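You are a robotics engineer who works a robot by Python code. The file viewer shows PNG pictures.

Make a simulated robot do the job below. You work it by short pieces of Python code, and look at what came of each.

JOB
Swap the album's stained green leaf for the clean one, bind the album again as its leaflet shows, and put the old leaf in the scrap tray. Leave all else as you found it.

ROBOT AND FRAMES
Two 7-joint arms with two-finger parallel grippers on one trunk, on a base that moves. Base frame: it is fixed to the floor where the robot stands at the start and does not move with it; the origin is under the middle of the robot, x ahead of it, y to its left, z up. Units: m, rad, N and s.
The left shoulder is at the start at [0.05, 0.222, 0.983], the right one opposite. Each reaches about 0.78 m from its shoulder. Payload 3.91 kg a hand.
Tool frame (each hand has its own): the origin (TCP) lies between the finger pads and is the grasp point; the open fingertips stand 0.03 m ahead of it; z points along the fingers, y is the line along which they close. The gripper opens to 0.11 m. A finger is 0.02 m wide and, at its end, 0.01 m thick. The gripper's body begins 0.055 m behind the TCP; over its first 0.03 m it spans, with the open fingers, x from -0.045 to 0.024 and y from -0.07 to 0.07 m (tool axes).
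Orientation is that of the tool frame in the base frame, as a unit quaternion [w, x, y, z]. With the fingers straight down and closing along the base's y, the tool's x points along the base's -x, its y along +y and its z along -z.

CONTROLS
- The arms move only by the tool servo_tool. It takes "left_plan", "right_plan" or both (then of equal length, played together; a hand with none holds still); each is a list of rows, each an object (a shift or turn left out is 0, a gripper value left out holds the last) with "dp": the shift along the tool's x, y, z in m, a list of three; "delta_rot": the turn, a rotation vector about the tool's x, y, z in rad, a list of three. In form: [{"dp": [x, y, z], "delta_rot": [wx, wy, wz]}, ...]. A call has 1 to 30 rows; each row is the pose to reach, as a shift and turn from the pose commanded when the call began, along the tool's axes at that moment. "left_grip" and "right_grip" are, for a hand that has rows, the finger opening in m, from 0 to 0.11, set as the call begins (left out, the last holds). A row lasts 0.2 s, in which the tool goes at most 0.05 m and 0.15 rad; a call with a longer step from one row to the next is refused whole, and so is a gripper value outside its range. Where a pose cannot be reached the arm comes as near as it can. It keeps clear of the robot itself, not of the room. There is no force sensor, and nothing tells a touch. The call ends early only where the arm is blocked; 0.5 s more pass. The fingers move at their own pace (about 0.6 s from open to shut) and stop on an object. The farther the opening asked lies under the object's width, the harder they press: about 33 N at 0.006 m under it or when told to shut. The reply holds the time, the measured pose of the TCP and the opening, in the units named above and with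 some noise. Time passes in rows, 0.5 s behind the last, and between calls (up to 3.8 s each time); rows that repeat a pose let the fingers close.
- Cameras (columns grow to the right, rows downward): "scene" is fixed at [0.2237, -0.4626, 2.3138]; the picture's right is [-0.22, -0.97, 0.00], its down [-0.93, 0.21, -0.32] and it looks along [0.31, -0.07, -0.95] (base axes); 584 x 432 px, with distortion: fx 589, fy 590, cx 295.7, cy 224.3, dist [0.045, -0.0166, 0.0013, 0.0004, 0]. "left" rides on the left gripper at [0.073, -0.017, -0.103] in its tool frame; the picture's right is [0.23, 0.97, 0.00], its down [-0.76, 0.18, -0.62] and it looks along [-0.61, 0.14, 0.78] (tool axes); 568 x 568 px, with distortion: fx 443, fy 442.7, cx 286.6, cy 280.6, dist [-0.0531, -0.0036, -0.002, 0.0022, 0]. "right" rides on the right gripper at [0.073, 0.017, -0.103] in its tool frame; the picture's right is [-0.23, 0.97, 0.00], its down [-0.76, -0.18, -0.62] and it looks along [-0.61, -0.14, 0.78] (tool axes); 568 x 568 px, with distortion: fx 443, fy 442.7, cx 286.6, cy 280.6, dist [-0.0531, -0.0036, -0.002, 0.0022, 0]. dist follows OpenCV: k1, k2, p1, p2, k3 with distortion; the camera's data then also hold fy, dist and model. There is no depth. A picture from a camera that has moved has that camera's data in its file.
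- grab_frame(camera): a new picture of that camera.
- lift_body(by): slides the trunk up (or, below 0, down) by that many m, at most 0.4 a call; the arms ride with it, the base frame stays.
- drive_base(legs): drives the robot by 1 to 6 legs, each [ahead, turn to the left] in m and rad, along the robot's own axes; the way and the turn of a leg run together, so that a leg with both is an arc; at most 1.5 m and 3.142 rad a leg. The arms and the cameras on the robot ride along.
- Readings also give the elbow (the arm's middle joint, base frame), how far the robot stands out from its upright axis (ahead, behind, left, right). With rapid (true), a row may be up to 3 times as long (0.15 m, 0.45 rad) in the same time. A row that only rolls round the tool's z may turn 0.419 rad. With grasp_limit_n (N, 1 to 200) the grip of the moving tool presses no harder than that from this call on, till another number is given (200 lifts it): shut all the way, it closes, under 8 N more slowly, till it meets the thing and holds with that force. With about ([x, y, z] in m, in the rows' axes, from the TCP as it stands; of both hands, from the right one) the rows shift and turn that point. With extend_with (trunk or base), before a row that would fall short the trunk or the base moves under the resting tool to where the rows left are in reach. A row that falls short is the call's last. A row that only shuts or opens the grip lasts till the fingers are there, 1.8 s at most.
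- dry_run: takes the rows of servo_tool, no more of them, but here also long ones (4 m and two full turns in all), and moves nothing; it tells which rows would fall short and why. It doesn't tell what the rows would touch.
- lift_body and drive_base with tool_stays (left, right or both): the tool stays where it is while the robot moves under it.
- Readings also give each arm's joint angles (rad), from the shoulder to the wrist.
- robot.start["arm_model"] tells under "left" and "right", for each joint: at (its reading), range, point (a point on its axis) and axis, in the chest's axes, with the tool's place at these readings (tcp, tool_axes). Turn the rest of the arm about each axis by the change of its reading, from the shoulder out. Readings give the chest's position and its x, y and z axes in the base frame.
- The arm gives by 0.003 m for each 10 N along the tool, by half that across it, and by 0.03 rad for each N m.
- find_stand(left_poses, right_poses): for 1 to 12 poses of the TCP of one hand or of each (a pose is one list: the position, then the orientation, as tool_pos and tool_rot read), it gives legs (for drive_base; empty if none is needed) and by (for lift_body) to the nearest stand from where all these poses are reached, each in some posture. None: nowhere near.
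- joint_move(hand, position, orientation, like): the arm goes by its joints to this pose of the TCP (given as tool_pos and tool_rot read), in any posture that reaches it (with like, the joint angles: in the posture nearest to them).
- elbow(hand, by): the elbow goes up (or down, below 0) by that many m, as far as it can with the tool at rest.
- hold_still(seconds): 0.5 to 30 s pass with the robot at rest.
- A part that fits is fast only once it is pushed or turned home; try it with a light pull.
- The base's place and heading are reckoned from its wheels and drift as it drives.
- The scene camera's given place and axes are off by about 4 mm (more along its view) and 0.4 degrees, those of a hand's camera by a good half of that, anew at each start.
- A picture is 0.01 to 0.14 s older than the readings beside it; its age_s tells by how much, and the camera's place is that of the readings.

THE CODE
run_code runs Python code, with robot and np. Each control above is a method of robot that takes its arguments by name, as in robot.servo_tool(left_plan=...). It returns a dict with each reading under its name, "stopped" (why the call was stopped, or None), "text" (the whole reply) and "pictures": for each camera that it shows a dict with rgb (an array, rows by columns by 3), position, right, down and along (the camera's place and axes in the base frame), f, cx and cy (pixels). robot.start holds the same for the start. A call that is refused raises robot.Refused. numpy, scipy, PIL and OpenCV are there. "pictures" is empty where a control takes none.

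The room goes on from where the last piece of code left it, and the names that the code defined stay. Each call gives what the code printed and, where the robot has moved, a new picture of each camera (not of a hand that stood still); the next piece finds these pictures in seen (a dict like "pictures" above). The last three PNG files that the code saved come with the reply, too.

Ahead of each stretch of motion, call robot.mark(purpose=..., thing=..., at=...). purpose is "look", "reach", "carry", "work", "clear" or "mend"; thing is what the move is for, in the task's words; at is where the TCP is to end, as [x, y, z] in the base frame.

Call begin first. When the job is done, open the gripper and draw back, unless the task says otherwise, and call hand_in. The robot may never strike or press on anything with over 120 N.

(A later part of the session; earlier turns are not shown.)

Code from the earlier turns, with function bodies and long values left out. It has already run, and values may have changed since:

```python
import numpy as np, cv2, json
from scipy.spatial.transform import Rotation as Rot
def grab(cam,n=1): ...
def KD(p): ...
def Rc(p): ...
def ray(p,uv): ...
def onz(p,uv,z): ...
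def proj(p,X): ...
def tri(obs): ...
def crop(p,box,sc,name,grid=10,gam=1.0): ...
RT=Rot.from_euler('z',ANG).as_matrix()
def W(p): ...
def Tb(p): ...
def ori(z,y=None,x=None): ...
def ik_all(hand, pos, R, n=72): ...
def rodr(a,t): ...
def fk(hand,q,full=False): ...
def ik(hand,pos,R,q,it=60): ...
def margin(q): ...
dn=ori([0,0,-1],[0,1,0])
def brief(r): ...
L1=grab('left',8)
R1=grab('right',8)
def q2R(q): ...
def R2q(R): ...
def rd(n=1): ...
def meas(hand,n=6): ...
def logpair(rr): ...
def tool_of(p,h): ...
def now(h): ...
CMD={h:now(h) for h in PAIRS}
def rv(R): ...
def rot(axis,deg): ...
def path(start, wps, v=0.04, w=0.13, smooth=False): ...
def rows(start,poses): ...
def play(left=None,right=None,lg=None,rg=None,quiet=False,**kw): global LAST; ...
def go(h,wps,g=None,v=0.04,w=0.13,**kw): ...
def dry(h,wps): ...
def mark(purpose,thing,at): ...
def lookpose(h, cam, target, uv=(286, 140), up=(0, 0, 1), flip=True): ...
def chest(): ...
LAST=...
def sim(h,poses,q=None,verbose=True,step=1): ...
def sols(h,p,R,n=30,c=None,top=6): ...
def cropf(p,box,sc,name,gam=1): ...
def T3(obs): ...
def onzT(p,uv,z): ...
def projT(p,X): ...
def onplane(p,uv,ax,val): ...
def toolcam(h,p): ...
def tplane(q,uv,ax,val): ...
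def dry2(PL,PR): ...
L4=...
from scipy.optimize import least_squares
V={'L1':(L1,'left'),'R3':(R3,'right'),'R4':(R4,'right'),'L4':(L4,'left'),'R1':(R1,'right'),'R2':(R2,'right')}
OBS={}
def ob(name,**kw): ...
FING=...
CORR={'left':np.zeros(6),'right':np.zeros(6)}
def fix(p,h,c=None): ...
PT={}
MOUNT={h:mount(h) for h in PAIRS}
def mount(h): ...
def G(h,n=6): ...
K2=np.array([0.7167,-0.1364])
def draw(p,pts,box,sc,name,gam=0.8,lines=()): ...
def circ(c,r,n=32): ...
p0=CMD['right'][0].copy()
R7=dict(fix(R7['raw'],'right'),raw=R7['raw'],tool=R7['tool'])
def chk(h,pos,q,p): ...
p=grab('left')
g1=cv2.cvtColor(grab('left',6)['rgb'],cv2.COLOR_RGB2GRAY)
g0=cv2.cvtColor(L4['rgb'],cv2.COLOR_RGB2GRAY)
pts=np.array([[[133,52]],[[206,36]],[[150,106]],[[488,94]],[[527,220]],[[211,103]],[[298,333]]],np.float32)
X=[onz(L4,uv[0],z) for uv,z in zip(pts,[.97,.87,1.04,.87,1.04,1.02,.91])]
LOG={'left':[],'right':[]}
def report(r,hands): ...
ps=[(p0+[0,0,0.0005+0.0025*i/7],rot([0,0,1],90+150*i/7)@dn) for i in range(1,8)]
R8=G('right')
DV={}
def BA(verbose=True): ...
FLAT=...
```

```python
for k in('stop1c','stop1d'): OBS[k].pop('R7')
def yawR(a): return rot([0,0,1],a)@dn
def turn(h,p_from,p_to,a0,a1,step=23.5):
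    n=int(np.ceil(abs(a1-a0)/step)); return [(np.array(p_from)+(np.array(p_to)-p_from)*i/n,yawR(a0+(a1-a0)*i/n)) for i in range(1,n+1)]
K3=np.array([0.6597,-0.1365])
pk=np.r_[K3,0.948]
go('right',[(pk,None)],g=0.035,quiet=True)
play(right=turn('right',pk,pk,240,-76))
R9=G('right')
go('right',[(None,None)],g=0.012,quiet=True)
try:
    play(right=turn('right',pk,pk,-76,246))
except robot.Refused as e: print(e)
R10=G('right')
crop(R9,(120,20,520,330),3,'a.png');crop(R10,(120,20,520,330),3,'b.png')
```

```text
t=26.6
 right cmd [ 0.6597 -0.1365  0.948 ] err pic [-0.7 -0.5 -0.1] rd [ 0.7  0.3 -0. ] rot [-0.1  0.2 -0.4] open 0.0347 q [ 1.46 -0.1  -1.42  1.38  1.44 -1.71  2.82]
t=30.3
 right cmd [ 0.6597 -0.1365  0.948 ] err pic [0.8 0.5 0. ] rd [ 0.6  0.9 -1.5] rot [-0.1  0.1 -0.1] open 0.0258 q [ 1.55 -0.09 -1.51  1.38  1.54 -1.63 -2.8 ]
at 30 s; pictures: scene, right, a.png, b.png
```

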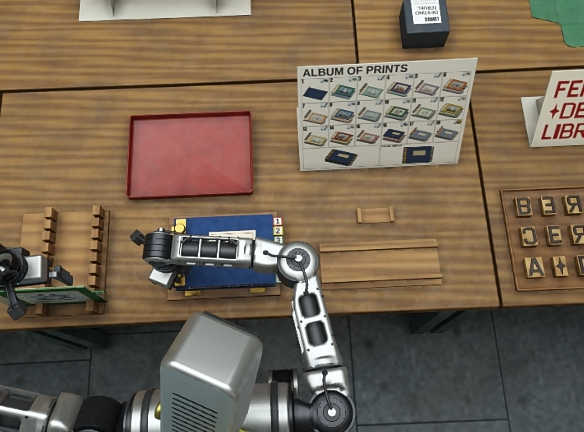

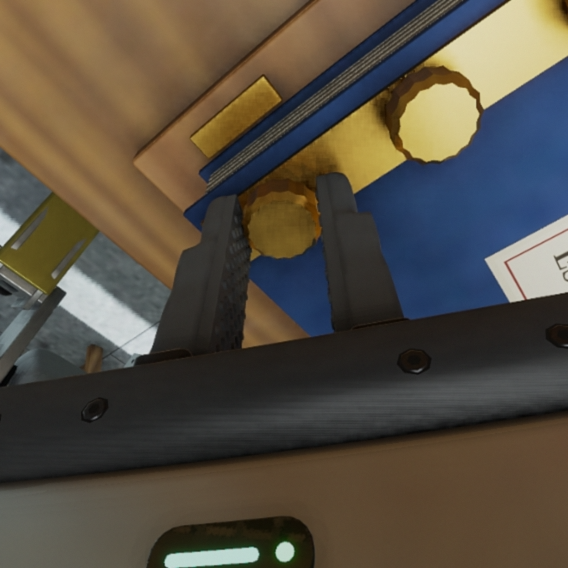

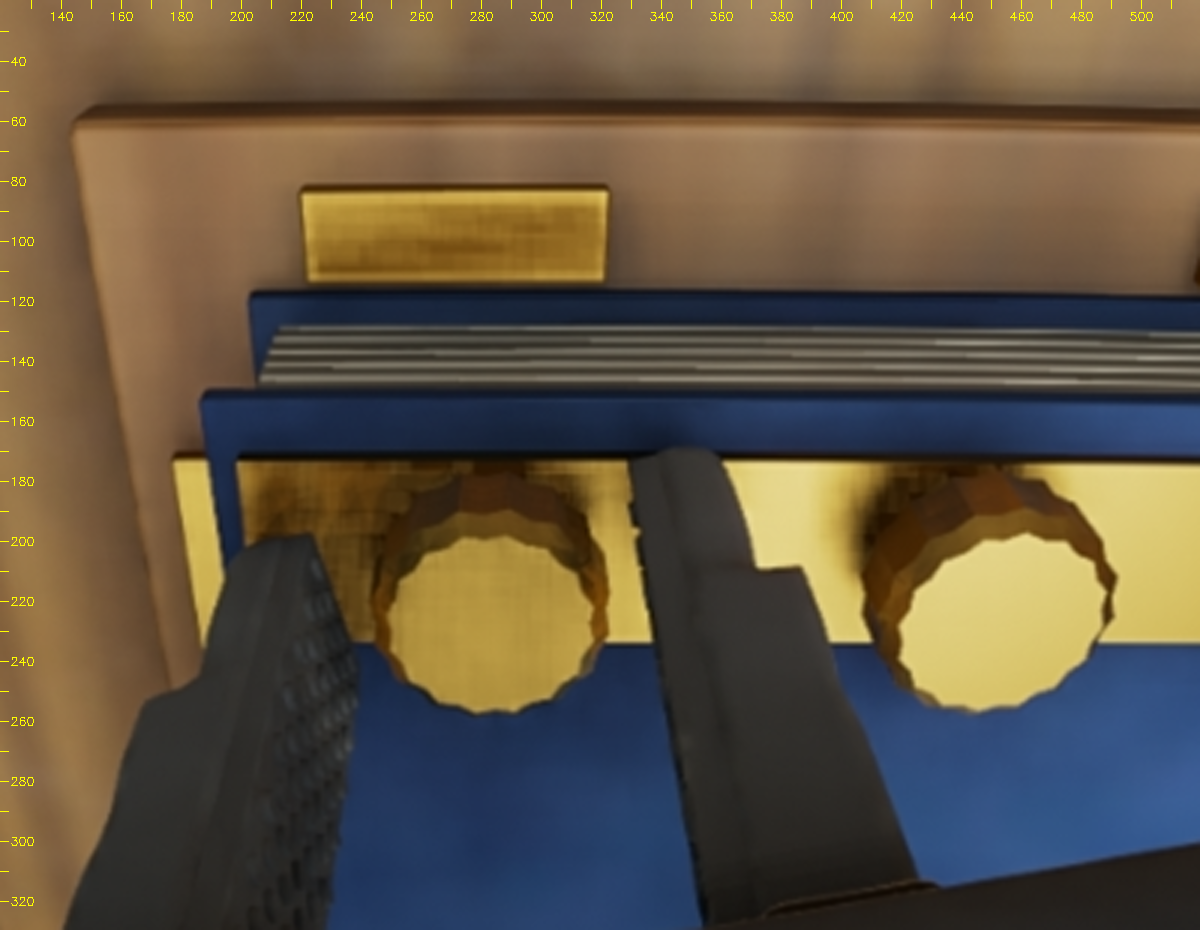

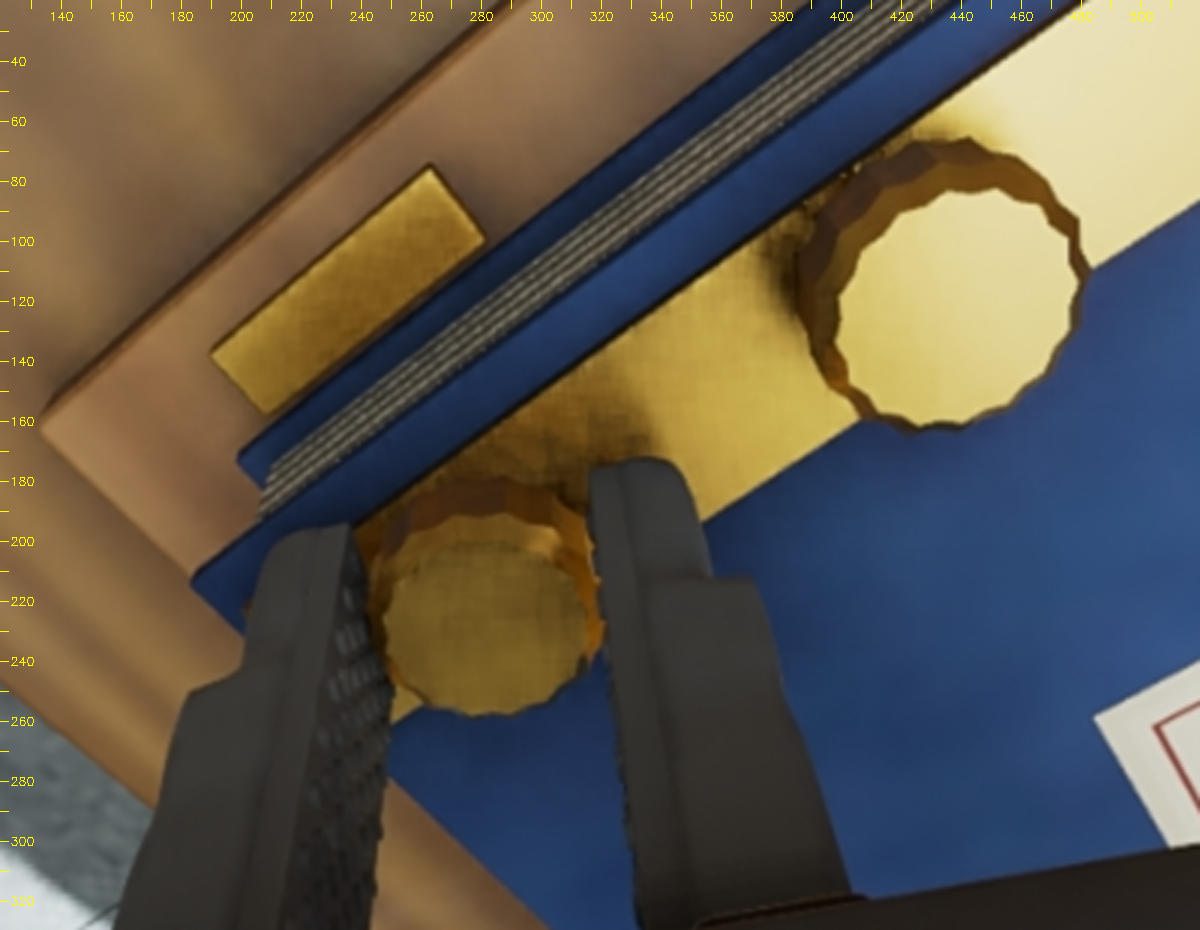

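```python
def edge_pts(rgb,P,Nrm,w=4,pol=0,ch=None):
    # search along normals for the strongest step; returns points and strengths
    from scipy.ndimage import map_coordinates, gaussian_filter1d
    img=rgb.astype(float); s=np.arange(-w-1,w+1.01,0.1); out=[];st=[]
    for p_,n_ in zip(P,Nrm):
        t_=np.array([-n_[1],n_[0]]); prof=0
        for k in(-0.7,0,0.7):
            q=p_+np.outer(s,n_)+k*t_
            prof=prof+np.stack([map_coordinates(img[...,c],[q[:,1],q[:,0]],order=1,mode='nearest') for c in range(3)],1)/3
        g=gaussian_filter1d(prof,5,axis=0,order=1)*10
        m=(g@np.array(ch,float)) if ch is not None else (np.linalg.norm(g,axis=1) if pol==0 else pol*g.sum(1))
        m[:10]=-1e9;m[-10:]=-1e9; i=np.argmax(m); out.append(p_+s[i]*n_); st.append(m[i])
    return np.array(out),np.array(st)
def knob_top(p,c0,z,r=0.0113,w=4):
    # centre of the bright top face, on plane z
    c=np.array([*c0[:2],z])
    for it in range(3):
        X=np.array(circ(c,r,64))[:-1]; P=projT(p,X); Nn=P-projT(p,c); Nn/=np.linalg.norm(Nn,axis=1)[:,None]
        E,st=edge_pts(p['rgb'],P,Nn,w=w if it==0 else 2,pol=-1)
        Q=np.array([onzT(p,e,z)[:2] for e in E]); ok=st>0.25*np.median(st)
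        s=least_squares(lambda x:(np.linalg.norm(Q[ok]-x[:2],axis=1)-x[2])/3e-4,[c[0],c[1],r],loss='cauchy',x_scale=1e-3); c[:2]=s.x[:2]; r=s.x[2]
    return c,r,projT(p,c)[0]
for nm,p in(('R9',R9),('R10',R10),('R8',R8),('R7',R7)):
    p=fix(p['raw'],'right'); a=knob_top(p,PT['k3'],0.9276); b=knob_top(p,PT['k2'],0.9276); print(nm,a,b,(b[0]-a[0])*1e3)
```

```text
R9 (array([ 0.6592, -0.137 ,  0.9276]), np.float64(0.012589837079862484), array([282.8572, 224.7539])) (array([ 0.7163, -0.138 ,  0.9276]), np.float64(0.011246139751019048), array([453.3583, 228.3534])) [57.0695 -0.9914  0.    ]
R10 (array([ 0.6589, -0.1378,  0.9276]), np.float64(0.011146375096110824), array([281.494 , 230.7142])) (array([ 0.7166, -0.1366,  0.9276]), np.float64(0.01118599009608357), array([438.1089, 123.8252])) [57.6764  1.2894  0.    ]
R8 (array([ 0.66  , -0.1369,  0.9276]), np.float64(0.011975779731891229), array([282.6208, 225.1458])) (array([ 0.716 , -0.1363,  0.9276]), np.float64(0.011139832908855254), array([428.6974, 105.042 ])) [56.0432  0.621   0.    ]
R7 (array([ 0.6597, -0.1352,  0.9276]), np.float64(0.011128287104684604), array([280.8079, 227.0827])) (array([ 0.7162, -0.1347,  0.9276]), np.float64(0.011118225268253845), array([123.1674, 260.5169])) [56.5001  0.4531  0.    ]
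at 30 s; pictures: none, as the robot has not moved
```

```python
go('right',[(pk+[0,0,0.005],None,0.003)])
R11=G('right')
for nm,p in(('R11',R11),):
    a=knob_top(p,PT['k3'],0.9276); b=knob_top(p,PT['k2'],0.9276); print(nm,a,b,(b[0]-a[0])*1e3)
def flow(p0,p1,pts):
    g0=cv2.cvtColor(p0['rgb'],cv2.COLOR_RGB2GRAY);g1=cv2.cvtColor(p1['rgb'],cv2.COLOR_RGB2GRAY)
    pts=np.array(pts,np.float32)[:,None]; return (cv2.calcOpticalFlowPyrLK(g0,g1,pts,None,winSize=(17,17),maxLevel=3)[0]-pts)[:,0]
print(flow(R10,R11,[(133,162),(190,138),(263,75),(199,173),(183,214),(484,259),(475,135),(282,255)]))
crop(R11,(120,20,520,330),3,'b.png')
```

```text
t=30.9
 right cmd [ 0.6597 -0.1365  0.953 ] err pic [-0.5  0.3 -5.7] rd [ 0.6  0.8 -6.3] rot [-0.   0.2  0. ] open 0.0258 q [ 1.55 -0.09 -1.51  1.38  1.54 -1.64 -2.8 ]
R11 (array([ 0.6594, -0.1365,  0.9276]), np.float64(0.012635331469106136), array([282.9132, 225.6431])) (array([ 0.7151, -0.1363,  0.9276]), np.float64(0.011103298450497763), array([438.1487, 123.9502])) [55.7504  0.1471  0.    ]
[[ 0.2252 -0.2503]
 [ 0.2185 -0.4519]
 [ 0.1159 -0.1634]
 [-0.045  -0.2024]
 [ 0.0419 -0.0622]
 [ 0.0097  0.0331]
 [-0.0137  0.1655]
 [-0.0818  0.1087]]
at 31 s; pictures: scene, b.png
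```

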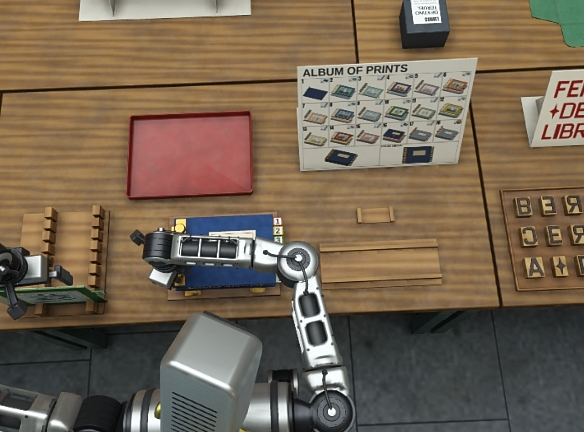

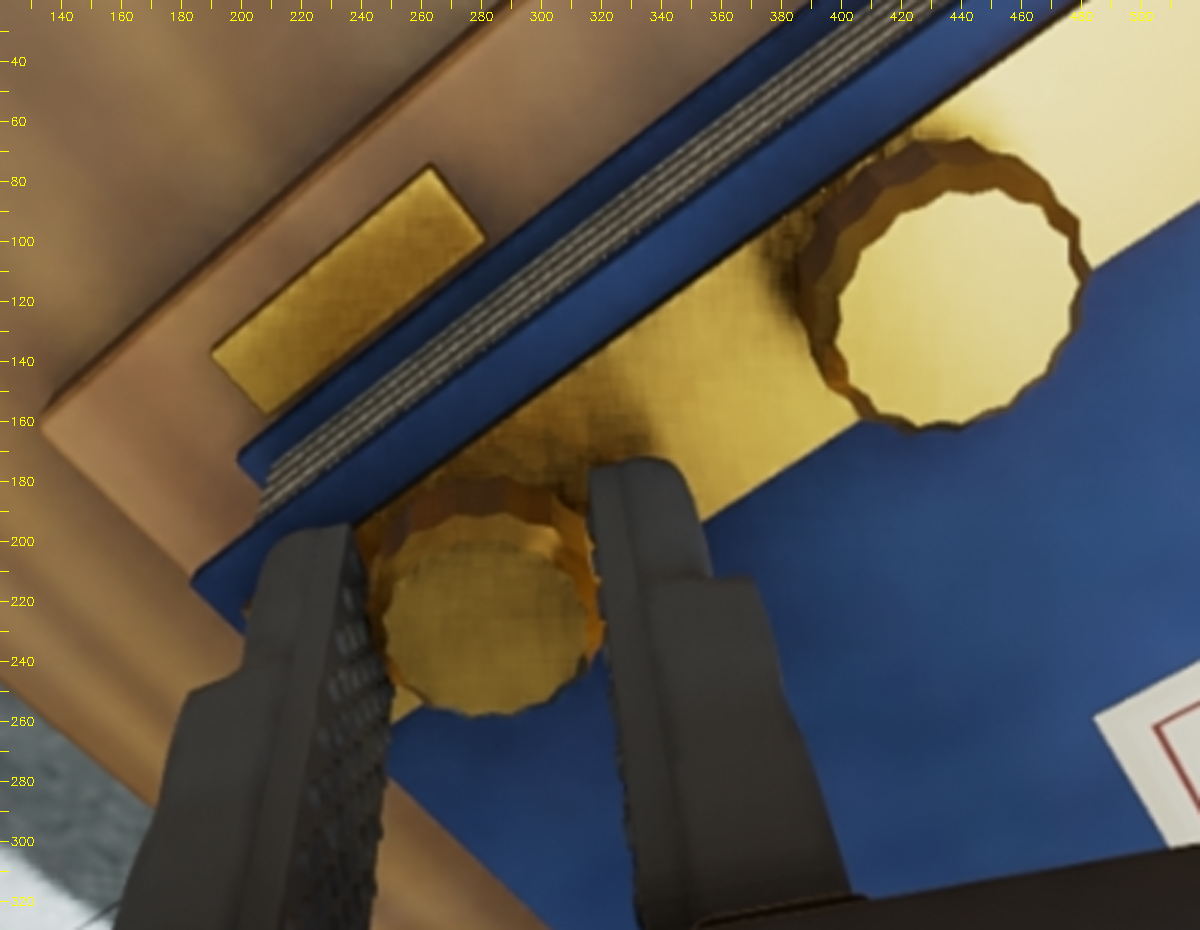

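```python
go('right',[(pk,None)],quiet=True)
go('right',[(pk,None)],g=0.035,quiet=True)
play(right=turn('right',pk,pk,246,-76))
R12=G('right')
for nm,p in(('R9',R9),('R12',R12),):
    p=fix(p['raw'],'right');a=knob_top(p,PT['k3']+[0,-.001,0],0.9276,w=3); b=knob_top(p,PT['k2'],0.9276); print(nm,a,b,(b[0]-a[0])*1e3)
print(flow(R9,R12,[(220,83),(322,83),(203,118),(187,152),(199,172),(450,256),(282,256)]))
crop(R12,(120,20,520,330),3,'a.png')
```

```text
t=35.4
 right cmd [ 0.6597 -0.1365  0.948 ] err pic [ 0.4  0.6 -2. ] rd [ 1.5  0.6 -1. ] rot [ 0.1 -0.1 -0. ] open 0.0348 q [ 1.47 -0.1  -1.42  1.39  1.44 -1.71  2.82]
R9 (array([ 0.6593, -0.1387,  0.9276]), np.float64(0.011283383878632383), array([283.0355, 229.0896])) (array([ 0.7163, -0.138 ,  0.9276]), np.float64(0.011246139751019048), array([453.3583, 228.3534])) [57.0055  0.688   0.    ]
R12 (array([ 0.6607, -0.1372,  0.9276]), np.float64(0.01119477913908723), array([283.7   , 231.4117])) (array([ 0.717 , -0.1359,  0.9276]), np.float64(0.011093598749310157), array([453.9745, 229.3639])) [56.3283  1.3373  0.    ]
[[ 0.3126  0.684 ]
 [ 0.3996  0.8055]
 [-0.2002  0.5923]
 [ 0.0505  0.578 ]
 [ 0.5957  1.2439]
 [ 0.7383  0.7346]
 [ 4.0033  2.2002]]
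at 35 s; pictures: scene, right, a.png
```

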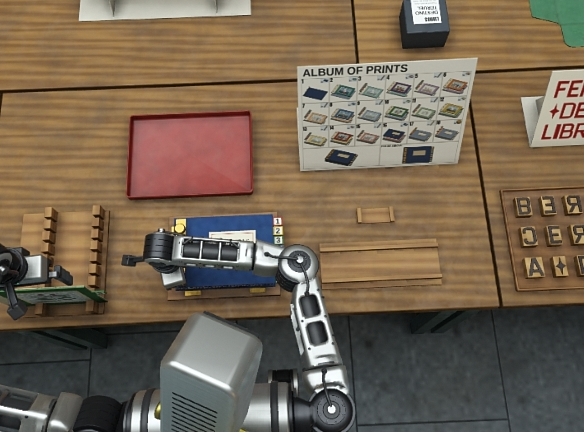

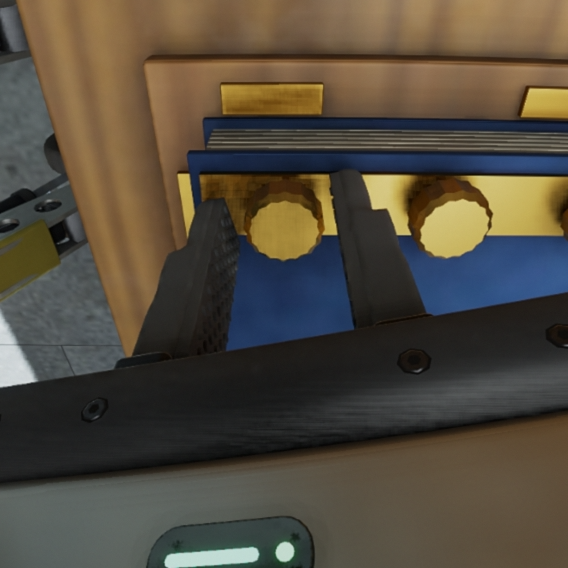

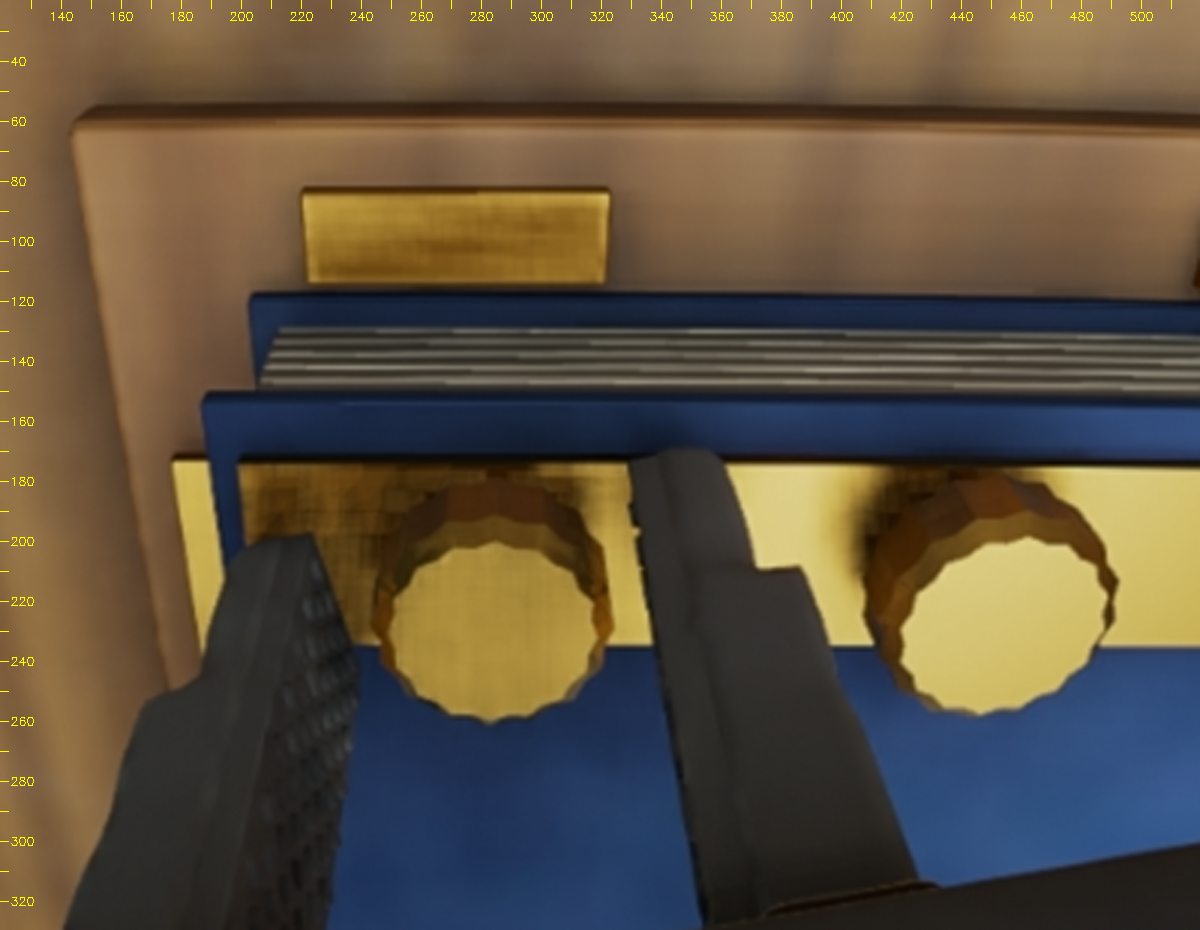

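```python
def zerr(r,h='right'):
    a=Tb(r[h+'_tool_pos'])[2]; b=now(h)[0][2]; return (a+b)/2-CMD[h][0][2]
def stroke_out(K,z,a0,a1):
    p=np.r_[K,z]; rise=(a1-a0)/360*0.001
    ps=[(p,yawR(a0))]+turn('right',p,p+[0,0,rise],a0,a1)
    n=len(ps)
    for j in range(5): ps[n-5+j]=(ps[n-5+j][0]+[0,0,0.0035*(j+1)/5],ps[n-5+j][1])
    r=play(right=ps,rg=0.012,quiet=True); e=zerr(r); print('stroke z err %.1f open %.4f j7 %.2f'%(e*1e3,r['right_opening'],r['right_joint angles'][6])); return e>-0.0025
def back(K,z,a0,a1):
    p=np.r_[K,z]; return play(right=[(CMD['right'][0],yawR(a0))]+turn('right',CMD['right'][0],p,a0,a1),rg=0.035,quiet=True)
tot=562
for i in range(3):
    free=stroke_out(K3,0.948+tot/360*.001-0.001,-76,246); tot+=322
    if free or i==2: break
    back(K3,0.948+tot/360*.001-0.001,246,-76)
print(tot,free)
R13=G('right'); crop(R13,(120,20,520,330),3,'a.png')
```

```text
stroke z err -4.0 open 0.0255 j7 -2.81
stroke z err -3.4 open 0.0249 j7 -2.81
stroke z err -0.9 open 0.0246 j7 -2.81
1528 True
at 54 s; pictures: scene, right, a.png
```

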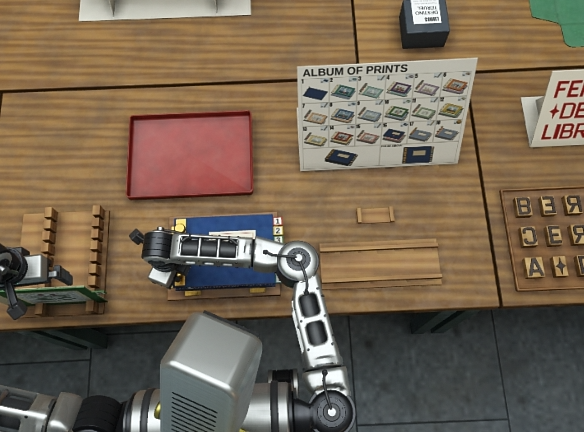

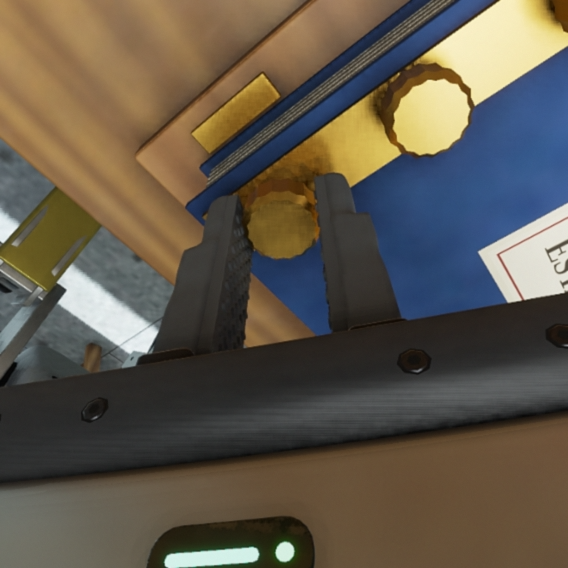

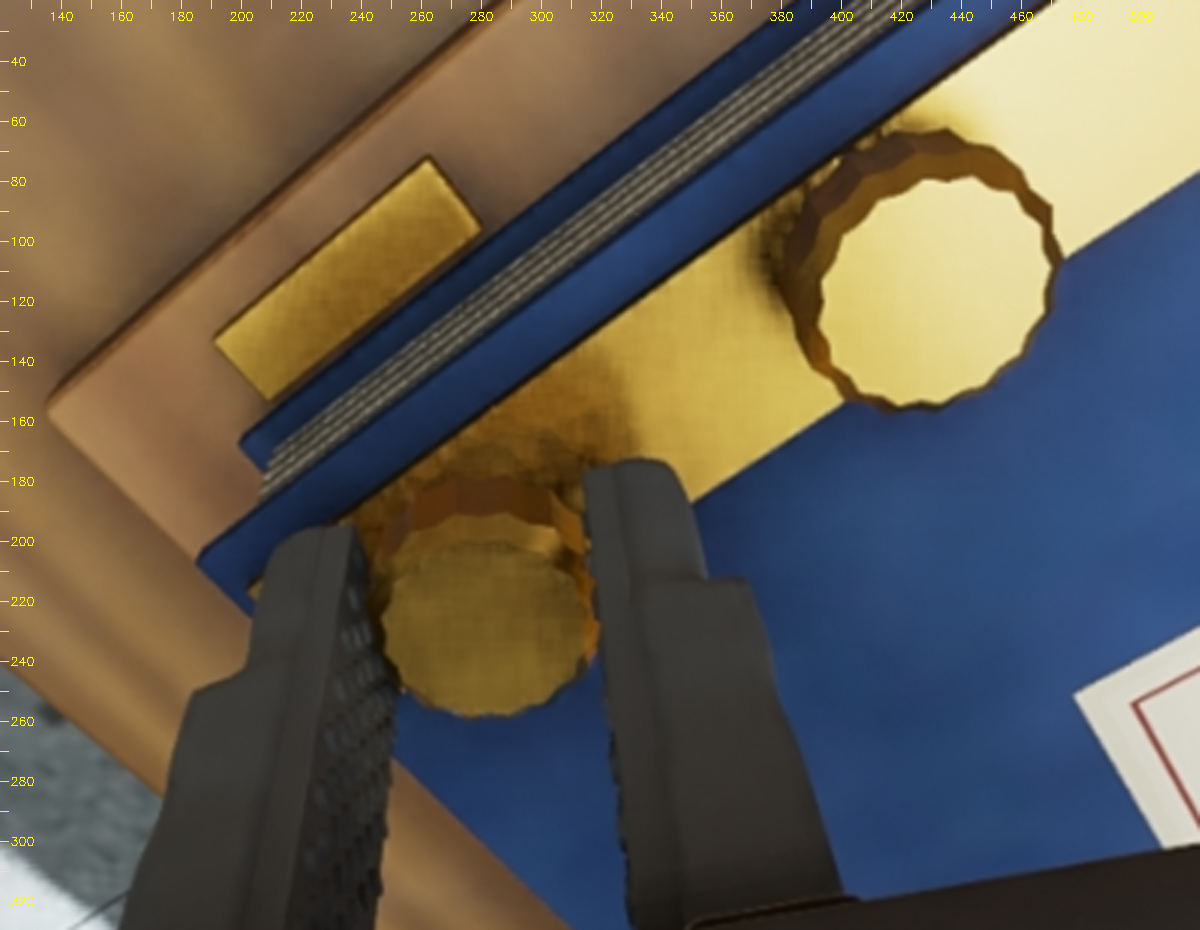

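```python
print(T3([(fix(L1,'left'),(50,111.5)),(fix(R1,'right'),(466,138))]))
ZFREE=CMD['right'][0][2]; print(ZFREE)
mark('carry','knob',[0.677,-0.75,0.90])
go('right',[(np.r_[K3,ZFREE+0.012],None,0.012),(np.r_[K3+[0,-0.004],0.995],yawR(230))])
R14=G('right'); crop(R14,(180,60,450,300),5,'a.png',gam=0.8)
```

```text
(array([ 0.7364, -0.4816,  0.8666]), [(np.float64(-0.0), np.float64(0.2)), (np.float64(-0.0), np.float64(-0.2))])
0.9547444444444443
t=55.1
 right cmd [ 0.6597 -0.1405  0.995 ] err pic [ 0.3 -0.1 -1.2] rd [ 0.4 -0.2 -0.3] rot [ 0.   0.1 -0.1] open 0.0246 q [ 1.61 -0.09 -1.43  1.39  1.59 -1.72 -2.52]
at 55 s; pictures: scene, right, a.png
```

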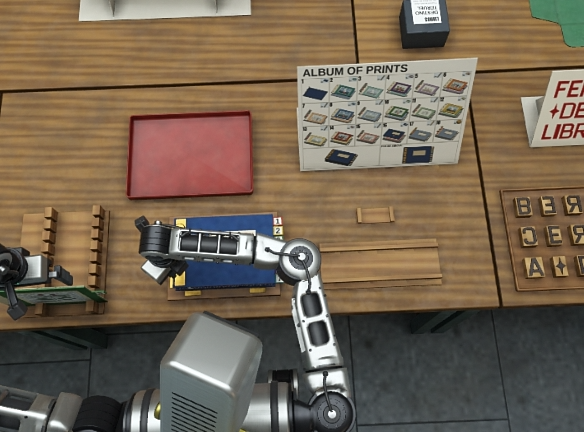

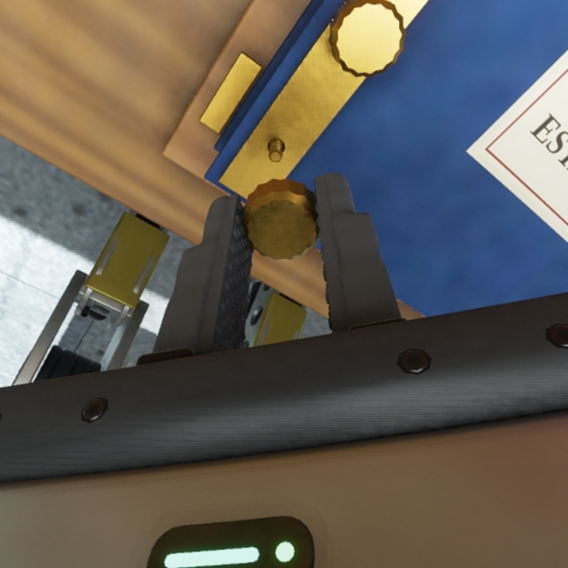

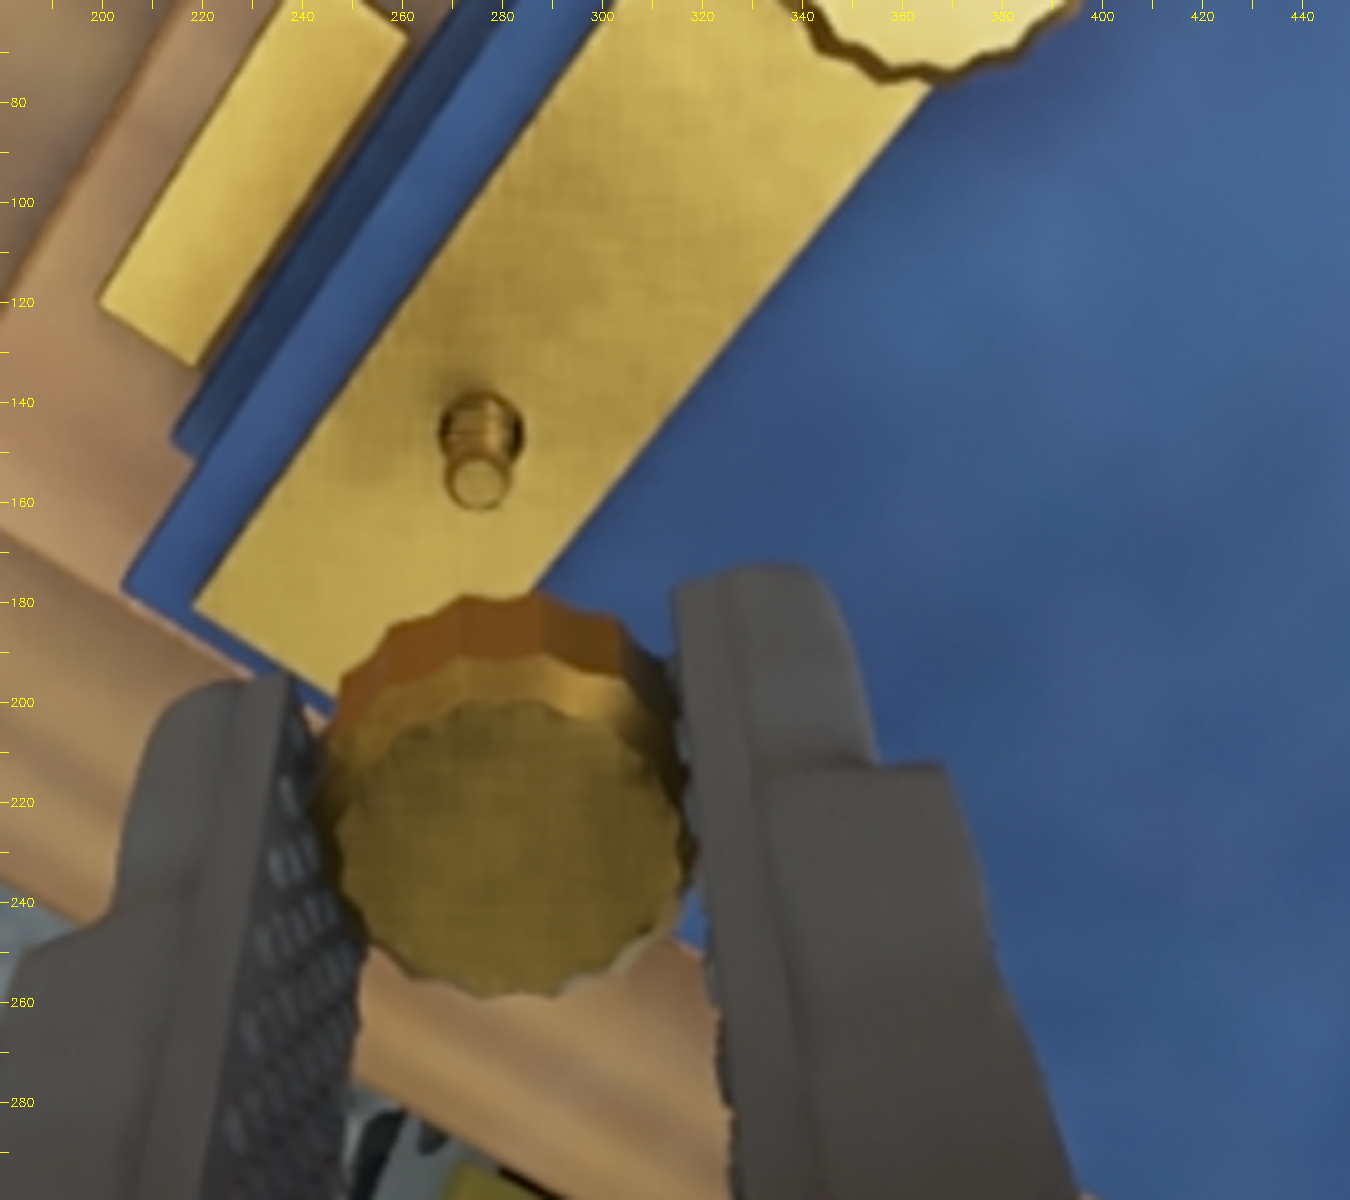

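```python
def spline(start,pts,R_end=None,yaws=None,v=0.045,w=0.14,nmin=1):
    # smooth curve through pts; the turn is spread evenly (yaws: (a0,a1) about the vertical for a down hand)
    from scipy.interpolate import PchipInterpolator
    P=np.array([start[0]]+[np.array(p,float) for p in pts]); d=np.r_[0,np.cumsum(np.linalg.norm(np.diff(P,axis=0),axis=1))]
    f=PchipInterpolator(d,P); ss=np.linspace(0,d[-1],400); Q=f(ss); L=np.r_[0,np.cumsum(np.linalg.norm(np.diff(Q,axis=0),axis=1))]
    if yaws: ang=np.radians(abs(yaws[1]-yaws[0]))
    else:
        R_end=start[1] if R_end is None else R_end; dv=rv(start[1].T@R_end); ang=np.linalg.norm(dv)
    n=int(max(nmin,np.ceil(L[-1]/v),np.ceil(ang/w))); out=[]
    for i in range(1,n+1):
        p=f(np.interp(L[-1]*i/n,L,ss))
        R=yawR(yaws[0]+(yaws[1]-yaws[0])*i/n) if yaws else start[1]@Rot.from_rotvec(dv*i/n).as_matrix()
        out.append((p,R))
    return out
KREST=[np.array([0.677,-0.76]),np.array([0.677,-0.72]),np.array([0.677,-0.68])]
ZR=0.8998
def to_rest(i,a0):
    k=KREST[i]; ps=spline(CMD['right'],[np.r_[k+[0,0.12],0.985],np.r_[k,0.925]],yaws=(a0,90))
    ps+=path(ps[-1],[(np.r_[k,ZR+0.004],None,0.012),(np.r_[k,ZR],None,0.004)])
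    return ps
ps=to_rest(0,230); sim('right',ps,step=4)
print(robot.dry_run(right_plan=rows(CMD['right'],ps))['text'])
play(right=ps)
R15=G('right')
```

```text
0 [ 0.662 -0.176  0.995] e0.0000 [ 1.6   0.03 -1.42  1.51  1.59 -1.72 -2.38] elbow [ 0.62 -0.46  1.14]
4 [ 0.669 -0.317  0.994] e0.0000 [ 1.58  0.49 -1.39  1.86  1.63 -1.75 -1.95] elbow [ 0.6  -0.59  1.13]
8 [ 0.674 -0.458  0.992] e0.0000 [ 1.55  0.93 -1.36  1.98  1.64 -1.75 -1.72] elbow [ 0.52 -0.7   1.13]
12 [ 0.677 -0.599  0.987] e0.0000 [ 1.53  1.27 -1.36  1.88  1.61 -1.74 -1.62] elbow [ 0.44 -0.75  1.13]
16 [ 0.677 -0.73   0.944] e0.0000 [ 1.44  1.42 -1.41  1.6   1.55 -1.61 -1.52] elbow [ 0.39 -0.76  1.12]
20 [ 0.677 -0.76   0.9  ] e0.0000 [ 1.37  1.42 -1.46  1.49  1.55 -1.48 -1.49] elbow [ 0.39 -0.76  1.12]
every row is in reach
t=59.8
 right cmd [ 0.677  -0.76    0.8998] err pic [-1.2 -0.8 -1.3] rd [-1.  -0.5 -1. ] rot [0.1 0.1 0. ] open 0.0246 q [ 1.33  1.43 -1.42  1.49  1.55 -1.48 -1.49]
at 60 s; pictures: scene, right
```

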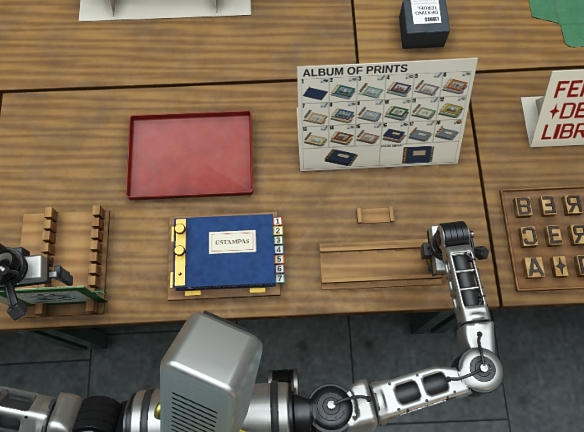

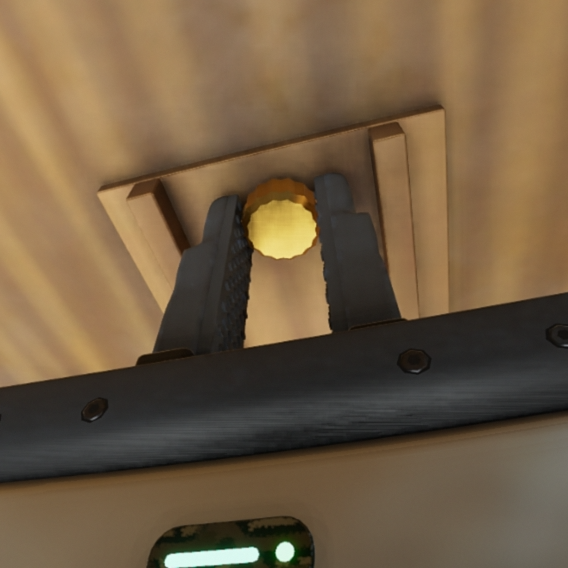

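```python
r1=fix(R1,'right')
print(T3([(R15,(443.5,108)),(r1,(132.3,86.5))]),T3([(R15,(97.5,192)),(r1,(178,199.5))]))
mark('clear','knob',[*KREST[0],0.93])
go('right',[(None,None)],g=0.036,quiet=True)
R16=G('right',3); print(knob_top(R15,KREST[0],0.881),knob_top(R16,KREST[0],0.881))
K2=np.array([0.7158,-0.1360]); K1=np.array([0.7720,-0.1356])
def to_knob(K,k,z=0.947):
    ps=path(CMD['right'],[(np.r_[k,0.925],None,0.025)])
    ps+=spline(ps[-1],[np.r_[k+[0,0.1],0.985],np.r_[K-[0,0.06],0.99],np.r_[K,0.972]],yaws=(90,AY(K)[0]))
    ps+=path(ps[-1],[(np.r_[K,z],None,0.012)])
    return ps
def AY(K):
    # yaw range of a stroke at this knob (joint 7 from +2.82 to -2.82)
    c,Rch=chest(); q,e=ik('right',Rch.T@(np.r_[K,0.949]-c),Rch.T@dn,[1.5,-0.1,-1.48,1.3,1.5,-1.65,1.4])
    return np.degrees(q[6]-2.82),np.degrees(q[6]+2.82)
print(AY(K3),AY(K2),AY(K1))
ps=to_knob(K2,KREST[0]); sim('right',ps,step=5)
print(len(ps),robot.dry_run(right_plan=rows(CMD['right'],ps[:30]))['text'])
```

```text
(array([ 0.6202, -0.7818,  0.8651]), [(np.float64(-3.7), np.float64(2.9)), (np.float64(-1.2), np.float64(-1.1))]) (array([ 0.7391, -0.7808,  0.8646]), [(np.float64(-3.8), np.float64(1.1)), (np.float64(-0.1), np.float64(-1.3))])
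(array([ 0.676 , -0.7604,  0.881 ]), np.float64(0.011111973788460607), array([281.5273, 230.2072])) (array([ 0.6757, -0.7616,  0.881 ]), np.float64(0.010942711299418192), array([281.627, 227.154]))
(np.float64(-76.20197604921596), np.float64(246.94622040456832)) (np.float64(-88.37439680192537), np.float64(234.7737996518589)) (np.float64(-103.49390189789504), np.float64(219.65429455588924))
0 [ 0.677 -0.76   0.912] e0.0000 [ 1.35  1.43 -1.4   1.5   1.54 -1.52 -1.49] elbow [ 0.39 -0.76  1.12]
5 [ 0.677 -0.666  0.985] e0.0000 [ 1.48  1.36 -1.32  1.75  1.58 -1.74 -0.63] elbow [ 0.41 -0.76  1.13]
10 [ 0.685 -0.526  0.988] e0.0000 [ 1.51  1.08 -1.32  1.92  1.61 -1.76  0.5 ] elbow [ 0.48 -0.72  1.12]
15 [ 0.702 -0.386  0.989] e0.0000 [ 1.54  0.66 -1.36  1.82  1.59 -1.76  1.49] elbow [ 0.57 -0.64  1.13]
20 [ 0.715 -0.246  0.99 ] e0.0000 [ 1.58  0.22 -1.41  1.5   1.56 -1.74  2.3 ] elbow [ 0.62 -0.51  1.13]
25 [ 0.716 -0.136  0.964] e0.0001 [ 1.56 -0.15 -1.46  1.12  1.51 -1.67  2.82] elbow [ 0.61 -0.4   1.13]
27 [ 0.716 -0.136  0.947] e0.0001 [ 1.53 -0.15 -1.48  1.12  1.49 -1.64  2.82] elbow [ 0.61 -0.41  1.12]
28 every row is in reach
at 60 s; pictures: scene, right
```

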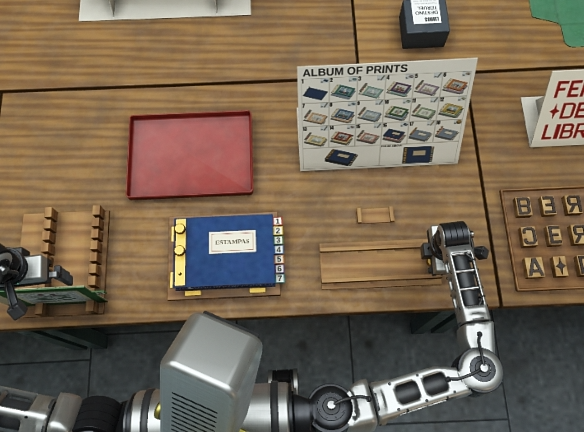

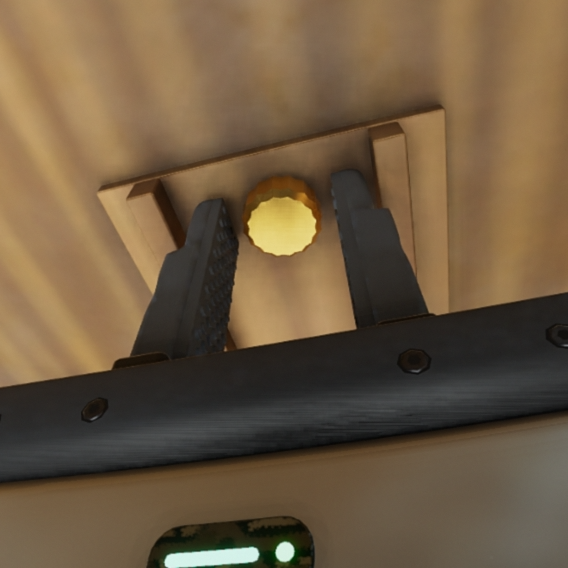

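```python
ZR=0.898
mark('reach','knob',[*K2,0.947])
play(right=ps)
R17=G('right'); print(knob_top(R17,K2,0.9276)); crop(R17,(60,60,520,330),3,'a.png')
```

```text
t=66.4
 right cmd [ 0.7158 -0.136   0.947 ] err pic [-0.6 -0.1  0. ] rd [ 0.1 -1.4  0.9] rot [ 0.1 -0.1 -0. ] open 0.0355 q [ 1.54 -0.14 -1.51  1.13  1.52 -1.61  2.83]
(array([ 0.7153, -0.1376,  0.9276]), np.float64(0.011198681422728642), array([283.1258, 229.9563]))
at 66 s; pictures: scene, right, a.png
```

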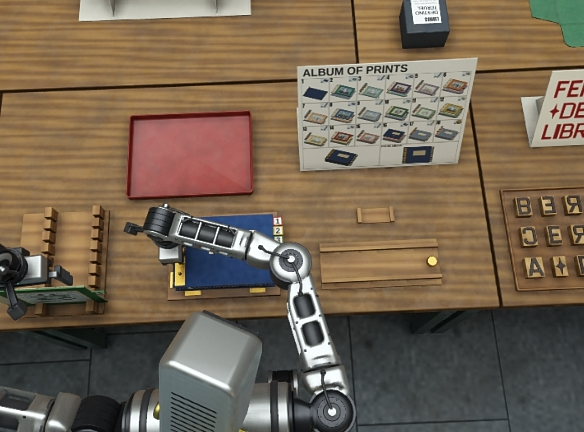

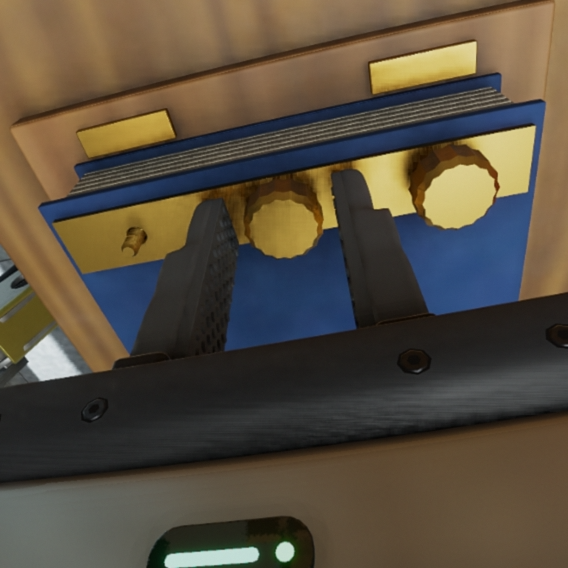

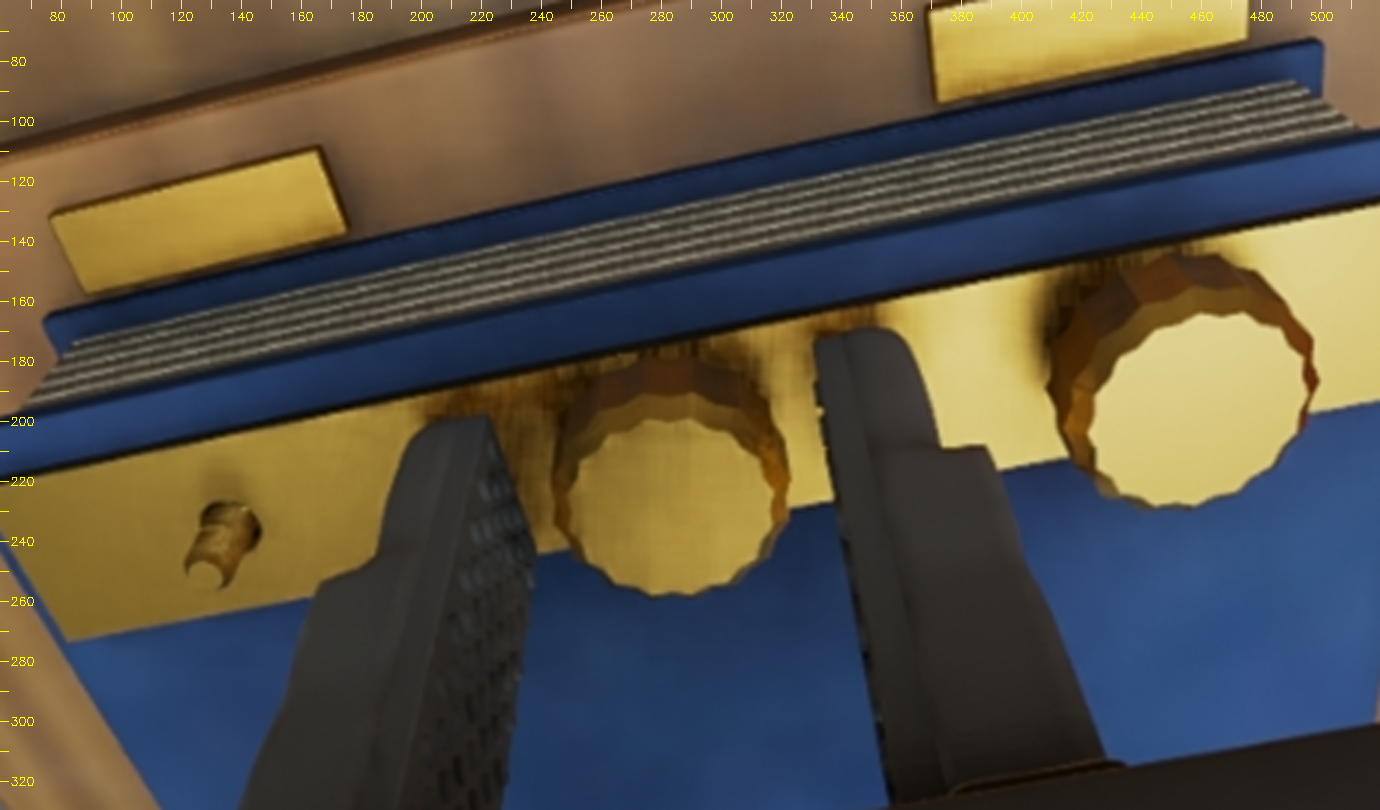

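```python
def stroke(K,z,a0,a1,lift=0.0):
    p=np.r_[K,z]; rise=(a1-a0)/360*0.001
    ps=[(p,yawR(a0))]+turn('right',p,p+[0,0,rise],a0,a1); n=len(ps)
    if lift:
        for j in range(3): ps[n-3+j]=(ps[n-3+j][0]+[0,0,lift*(j+1)/3],ps[n-3+j][1])
    r=play(right=ps,rg=0.012,quiet=True); e=zerr(r); print('stroke z err %.1f open %.4f j7 %.2f'%(e*1e3,r['right_opening'],r['right_joint angles'][6])); return e
def unscrew(K):
    a0,a1=AY(K); tot=0; mark('work','knob',[*K,0.951])
    for i in range(5):
        b=a1 if i<4 else a0+240
        e=stroke(K,0.947+tot/360*.001,a0,b,lift=0.005 if i==4 else 0); tot+=b-a0
        if i<4: back(K,0.947+tot/360*.001,b,a0)
    return e,b
e,b=unscrew(K2); print(e,b)
R18=G('right'); crop(R18,(60,20,520,330),3,'a.png')
```

```text
stroke z err -1.1 open 0.0247 j7 -2.81
stroke z err 0.1 open 0.0251 j7 -2.82
stroke z err -0.4 open 0.0258 j7 -2.82
stroke z err -0.9 open 0.0257 j7 -2.82
stroke z err -1.0 open 0.0251 j7 -1.37
-0.0009915029024605282 151.70765372053535
at 99 s; pictures: scene, right, a.png
```

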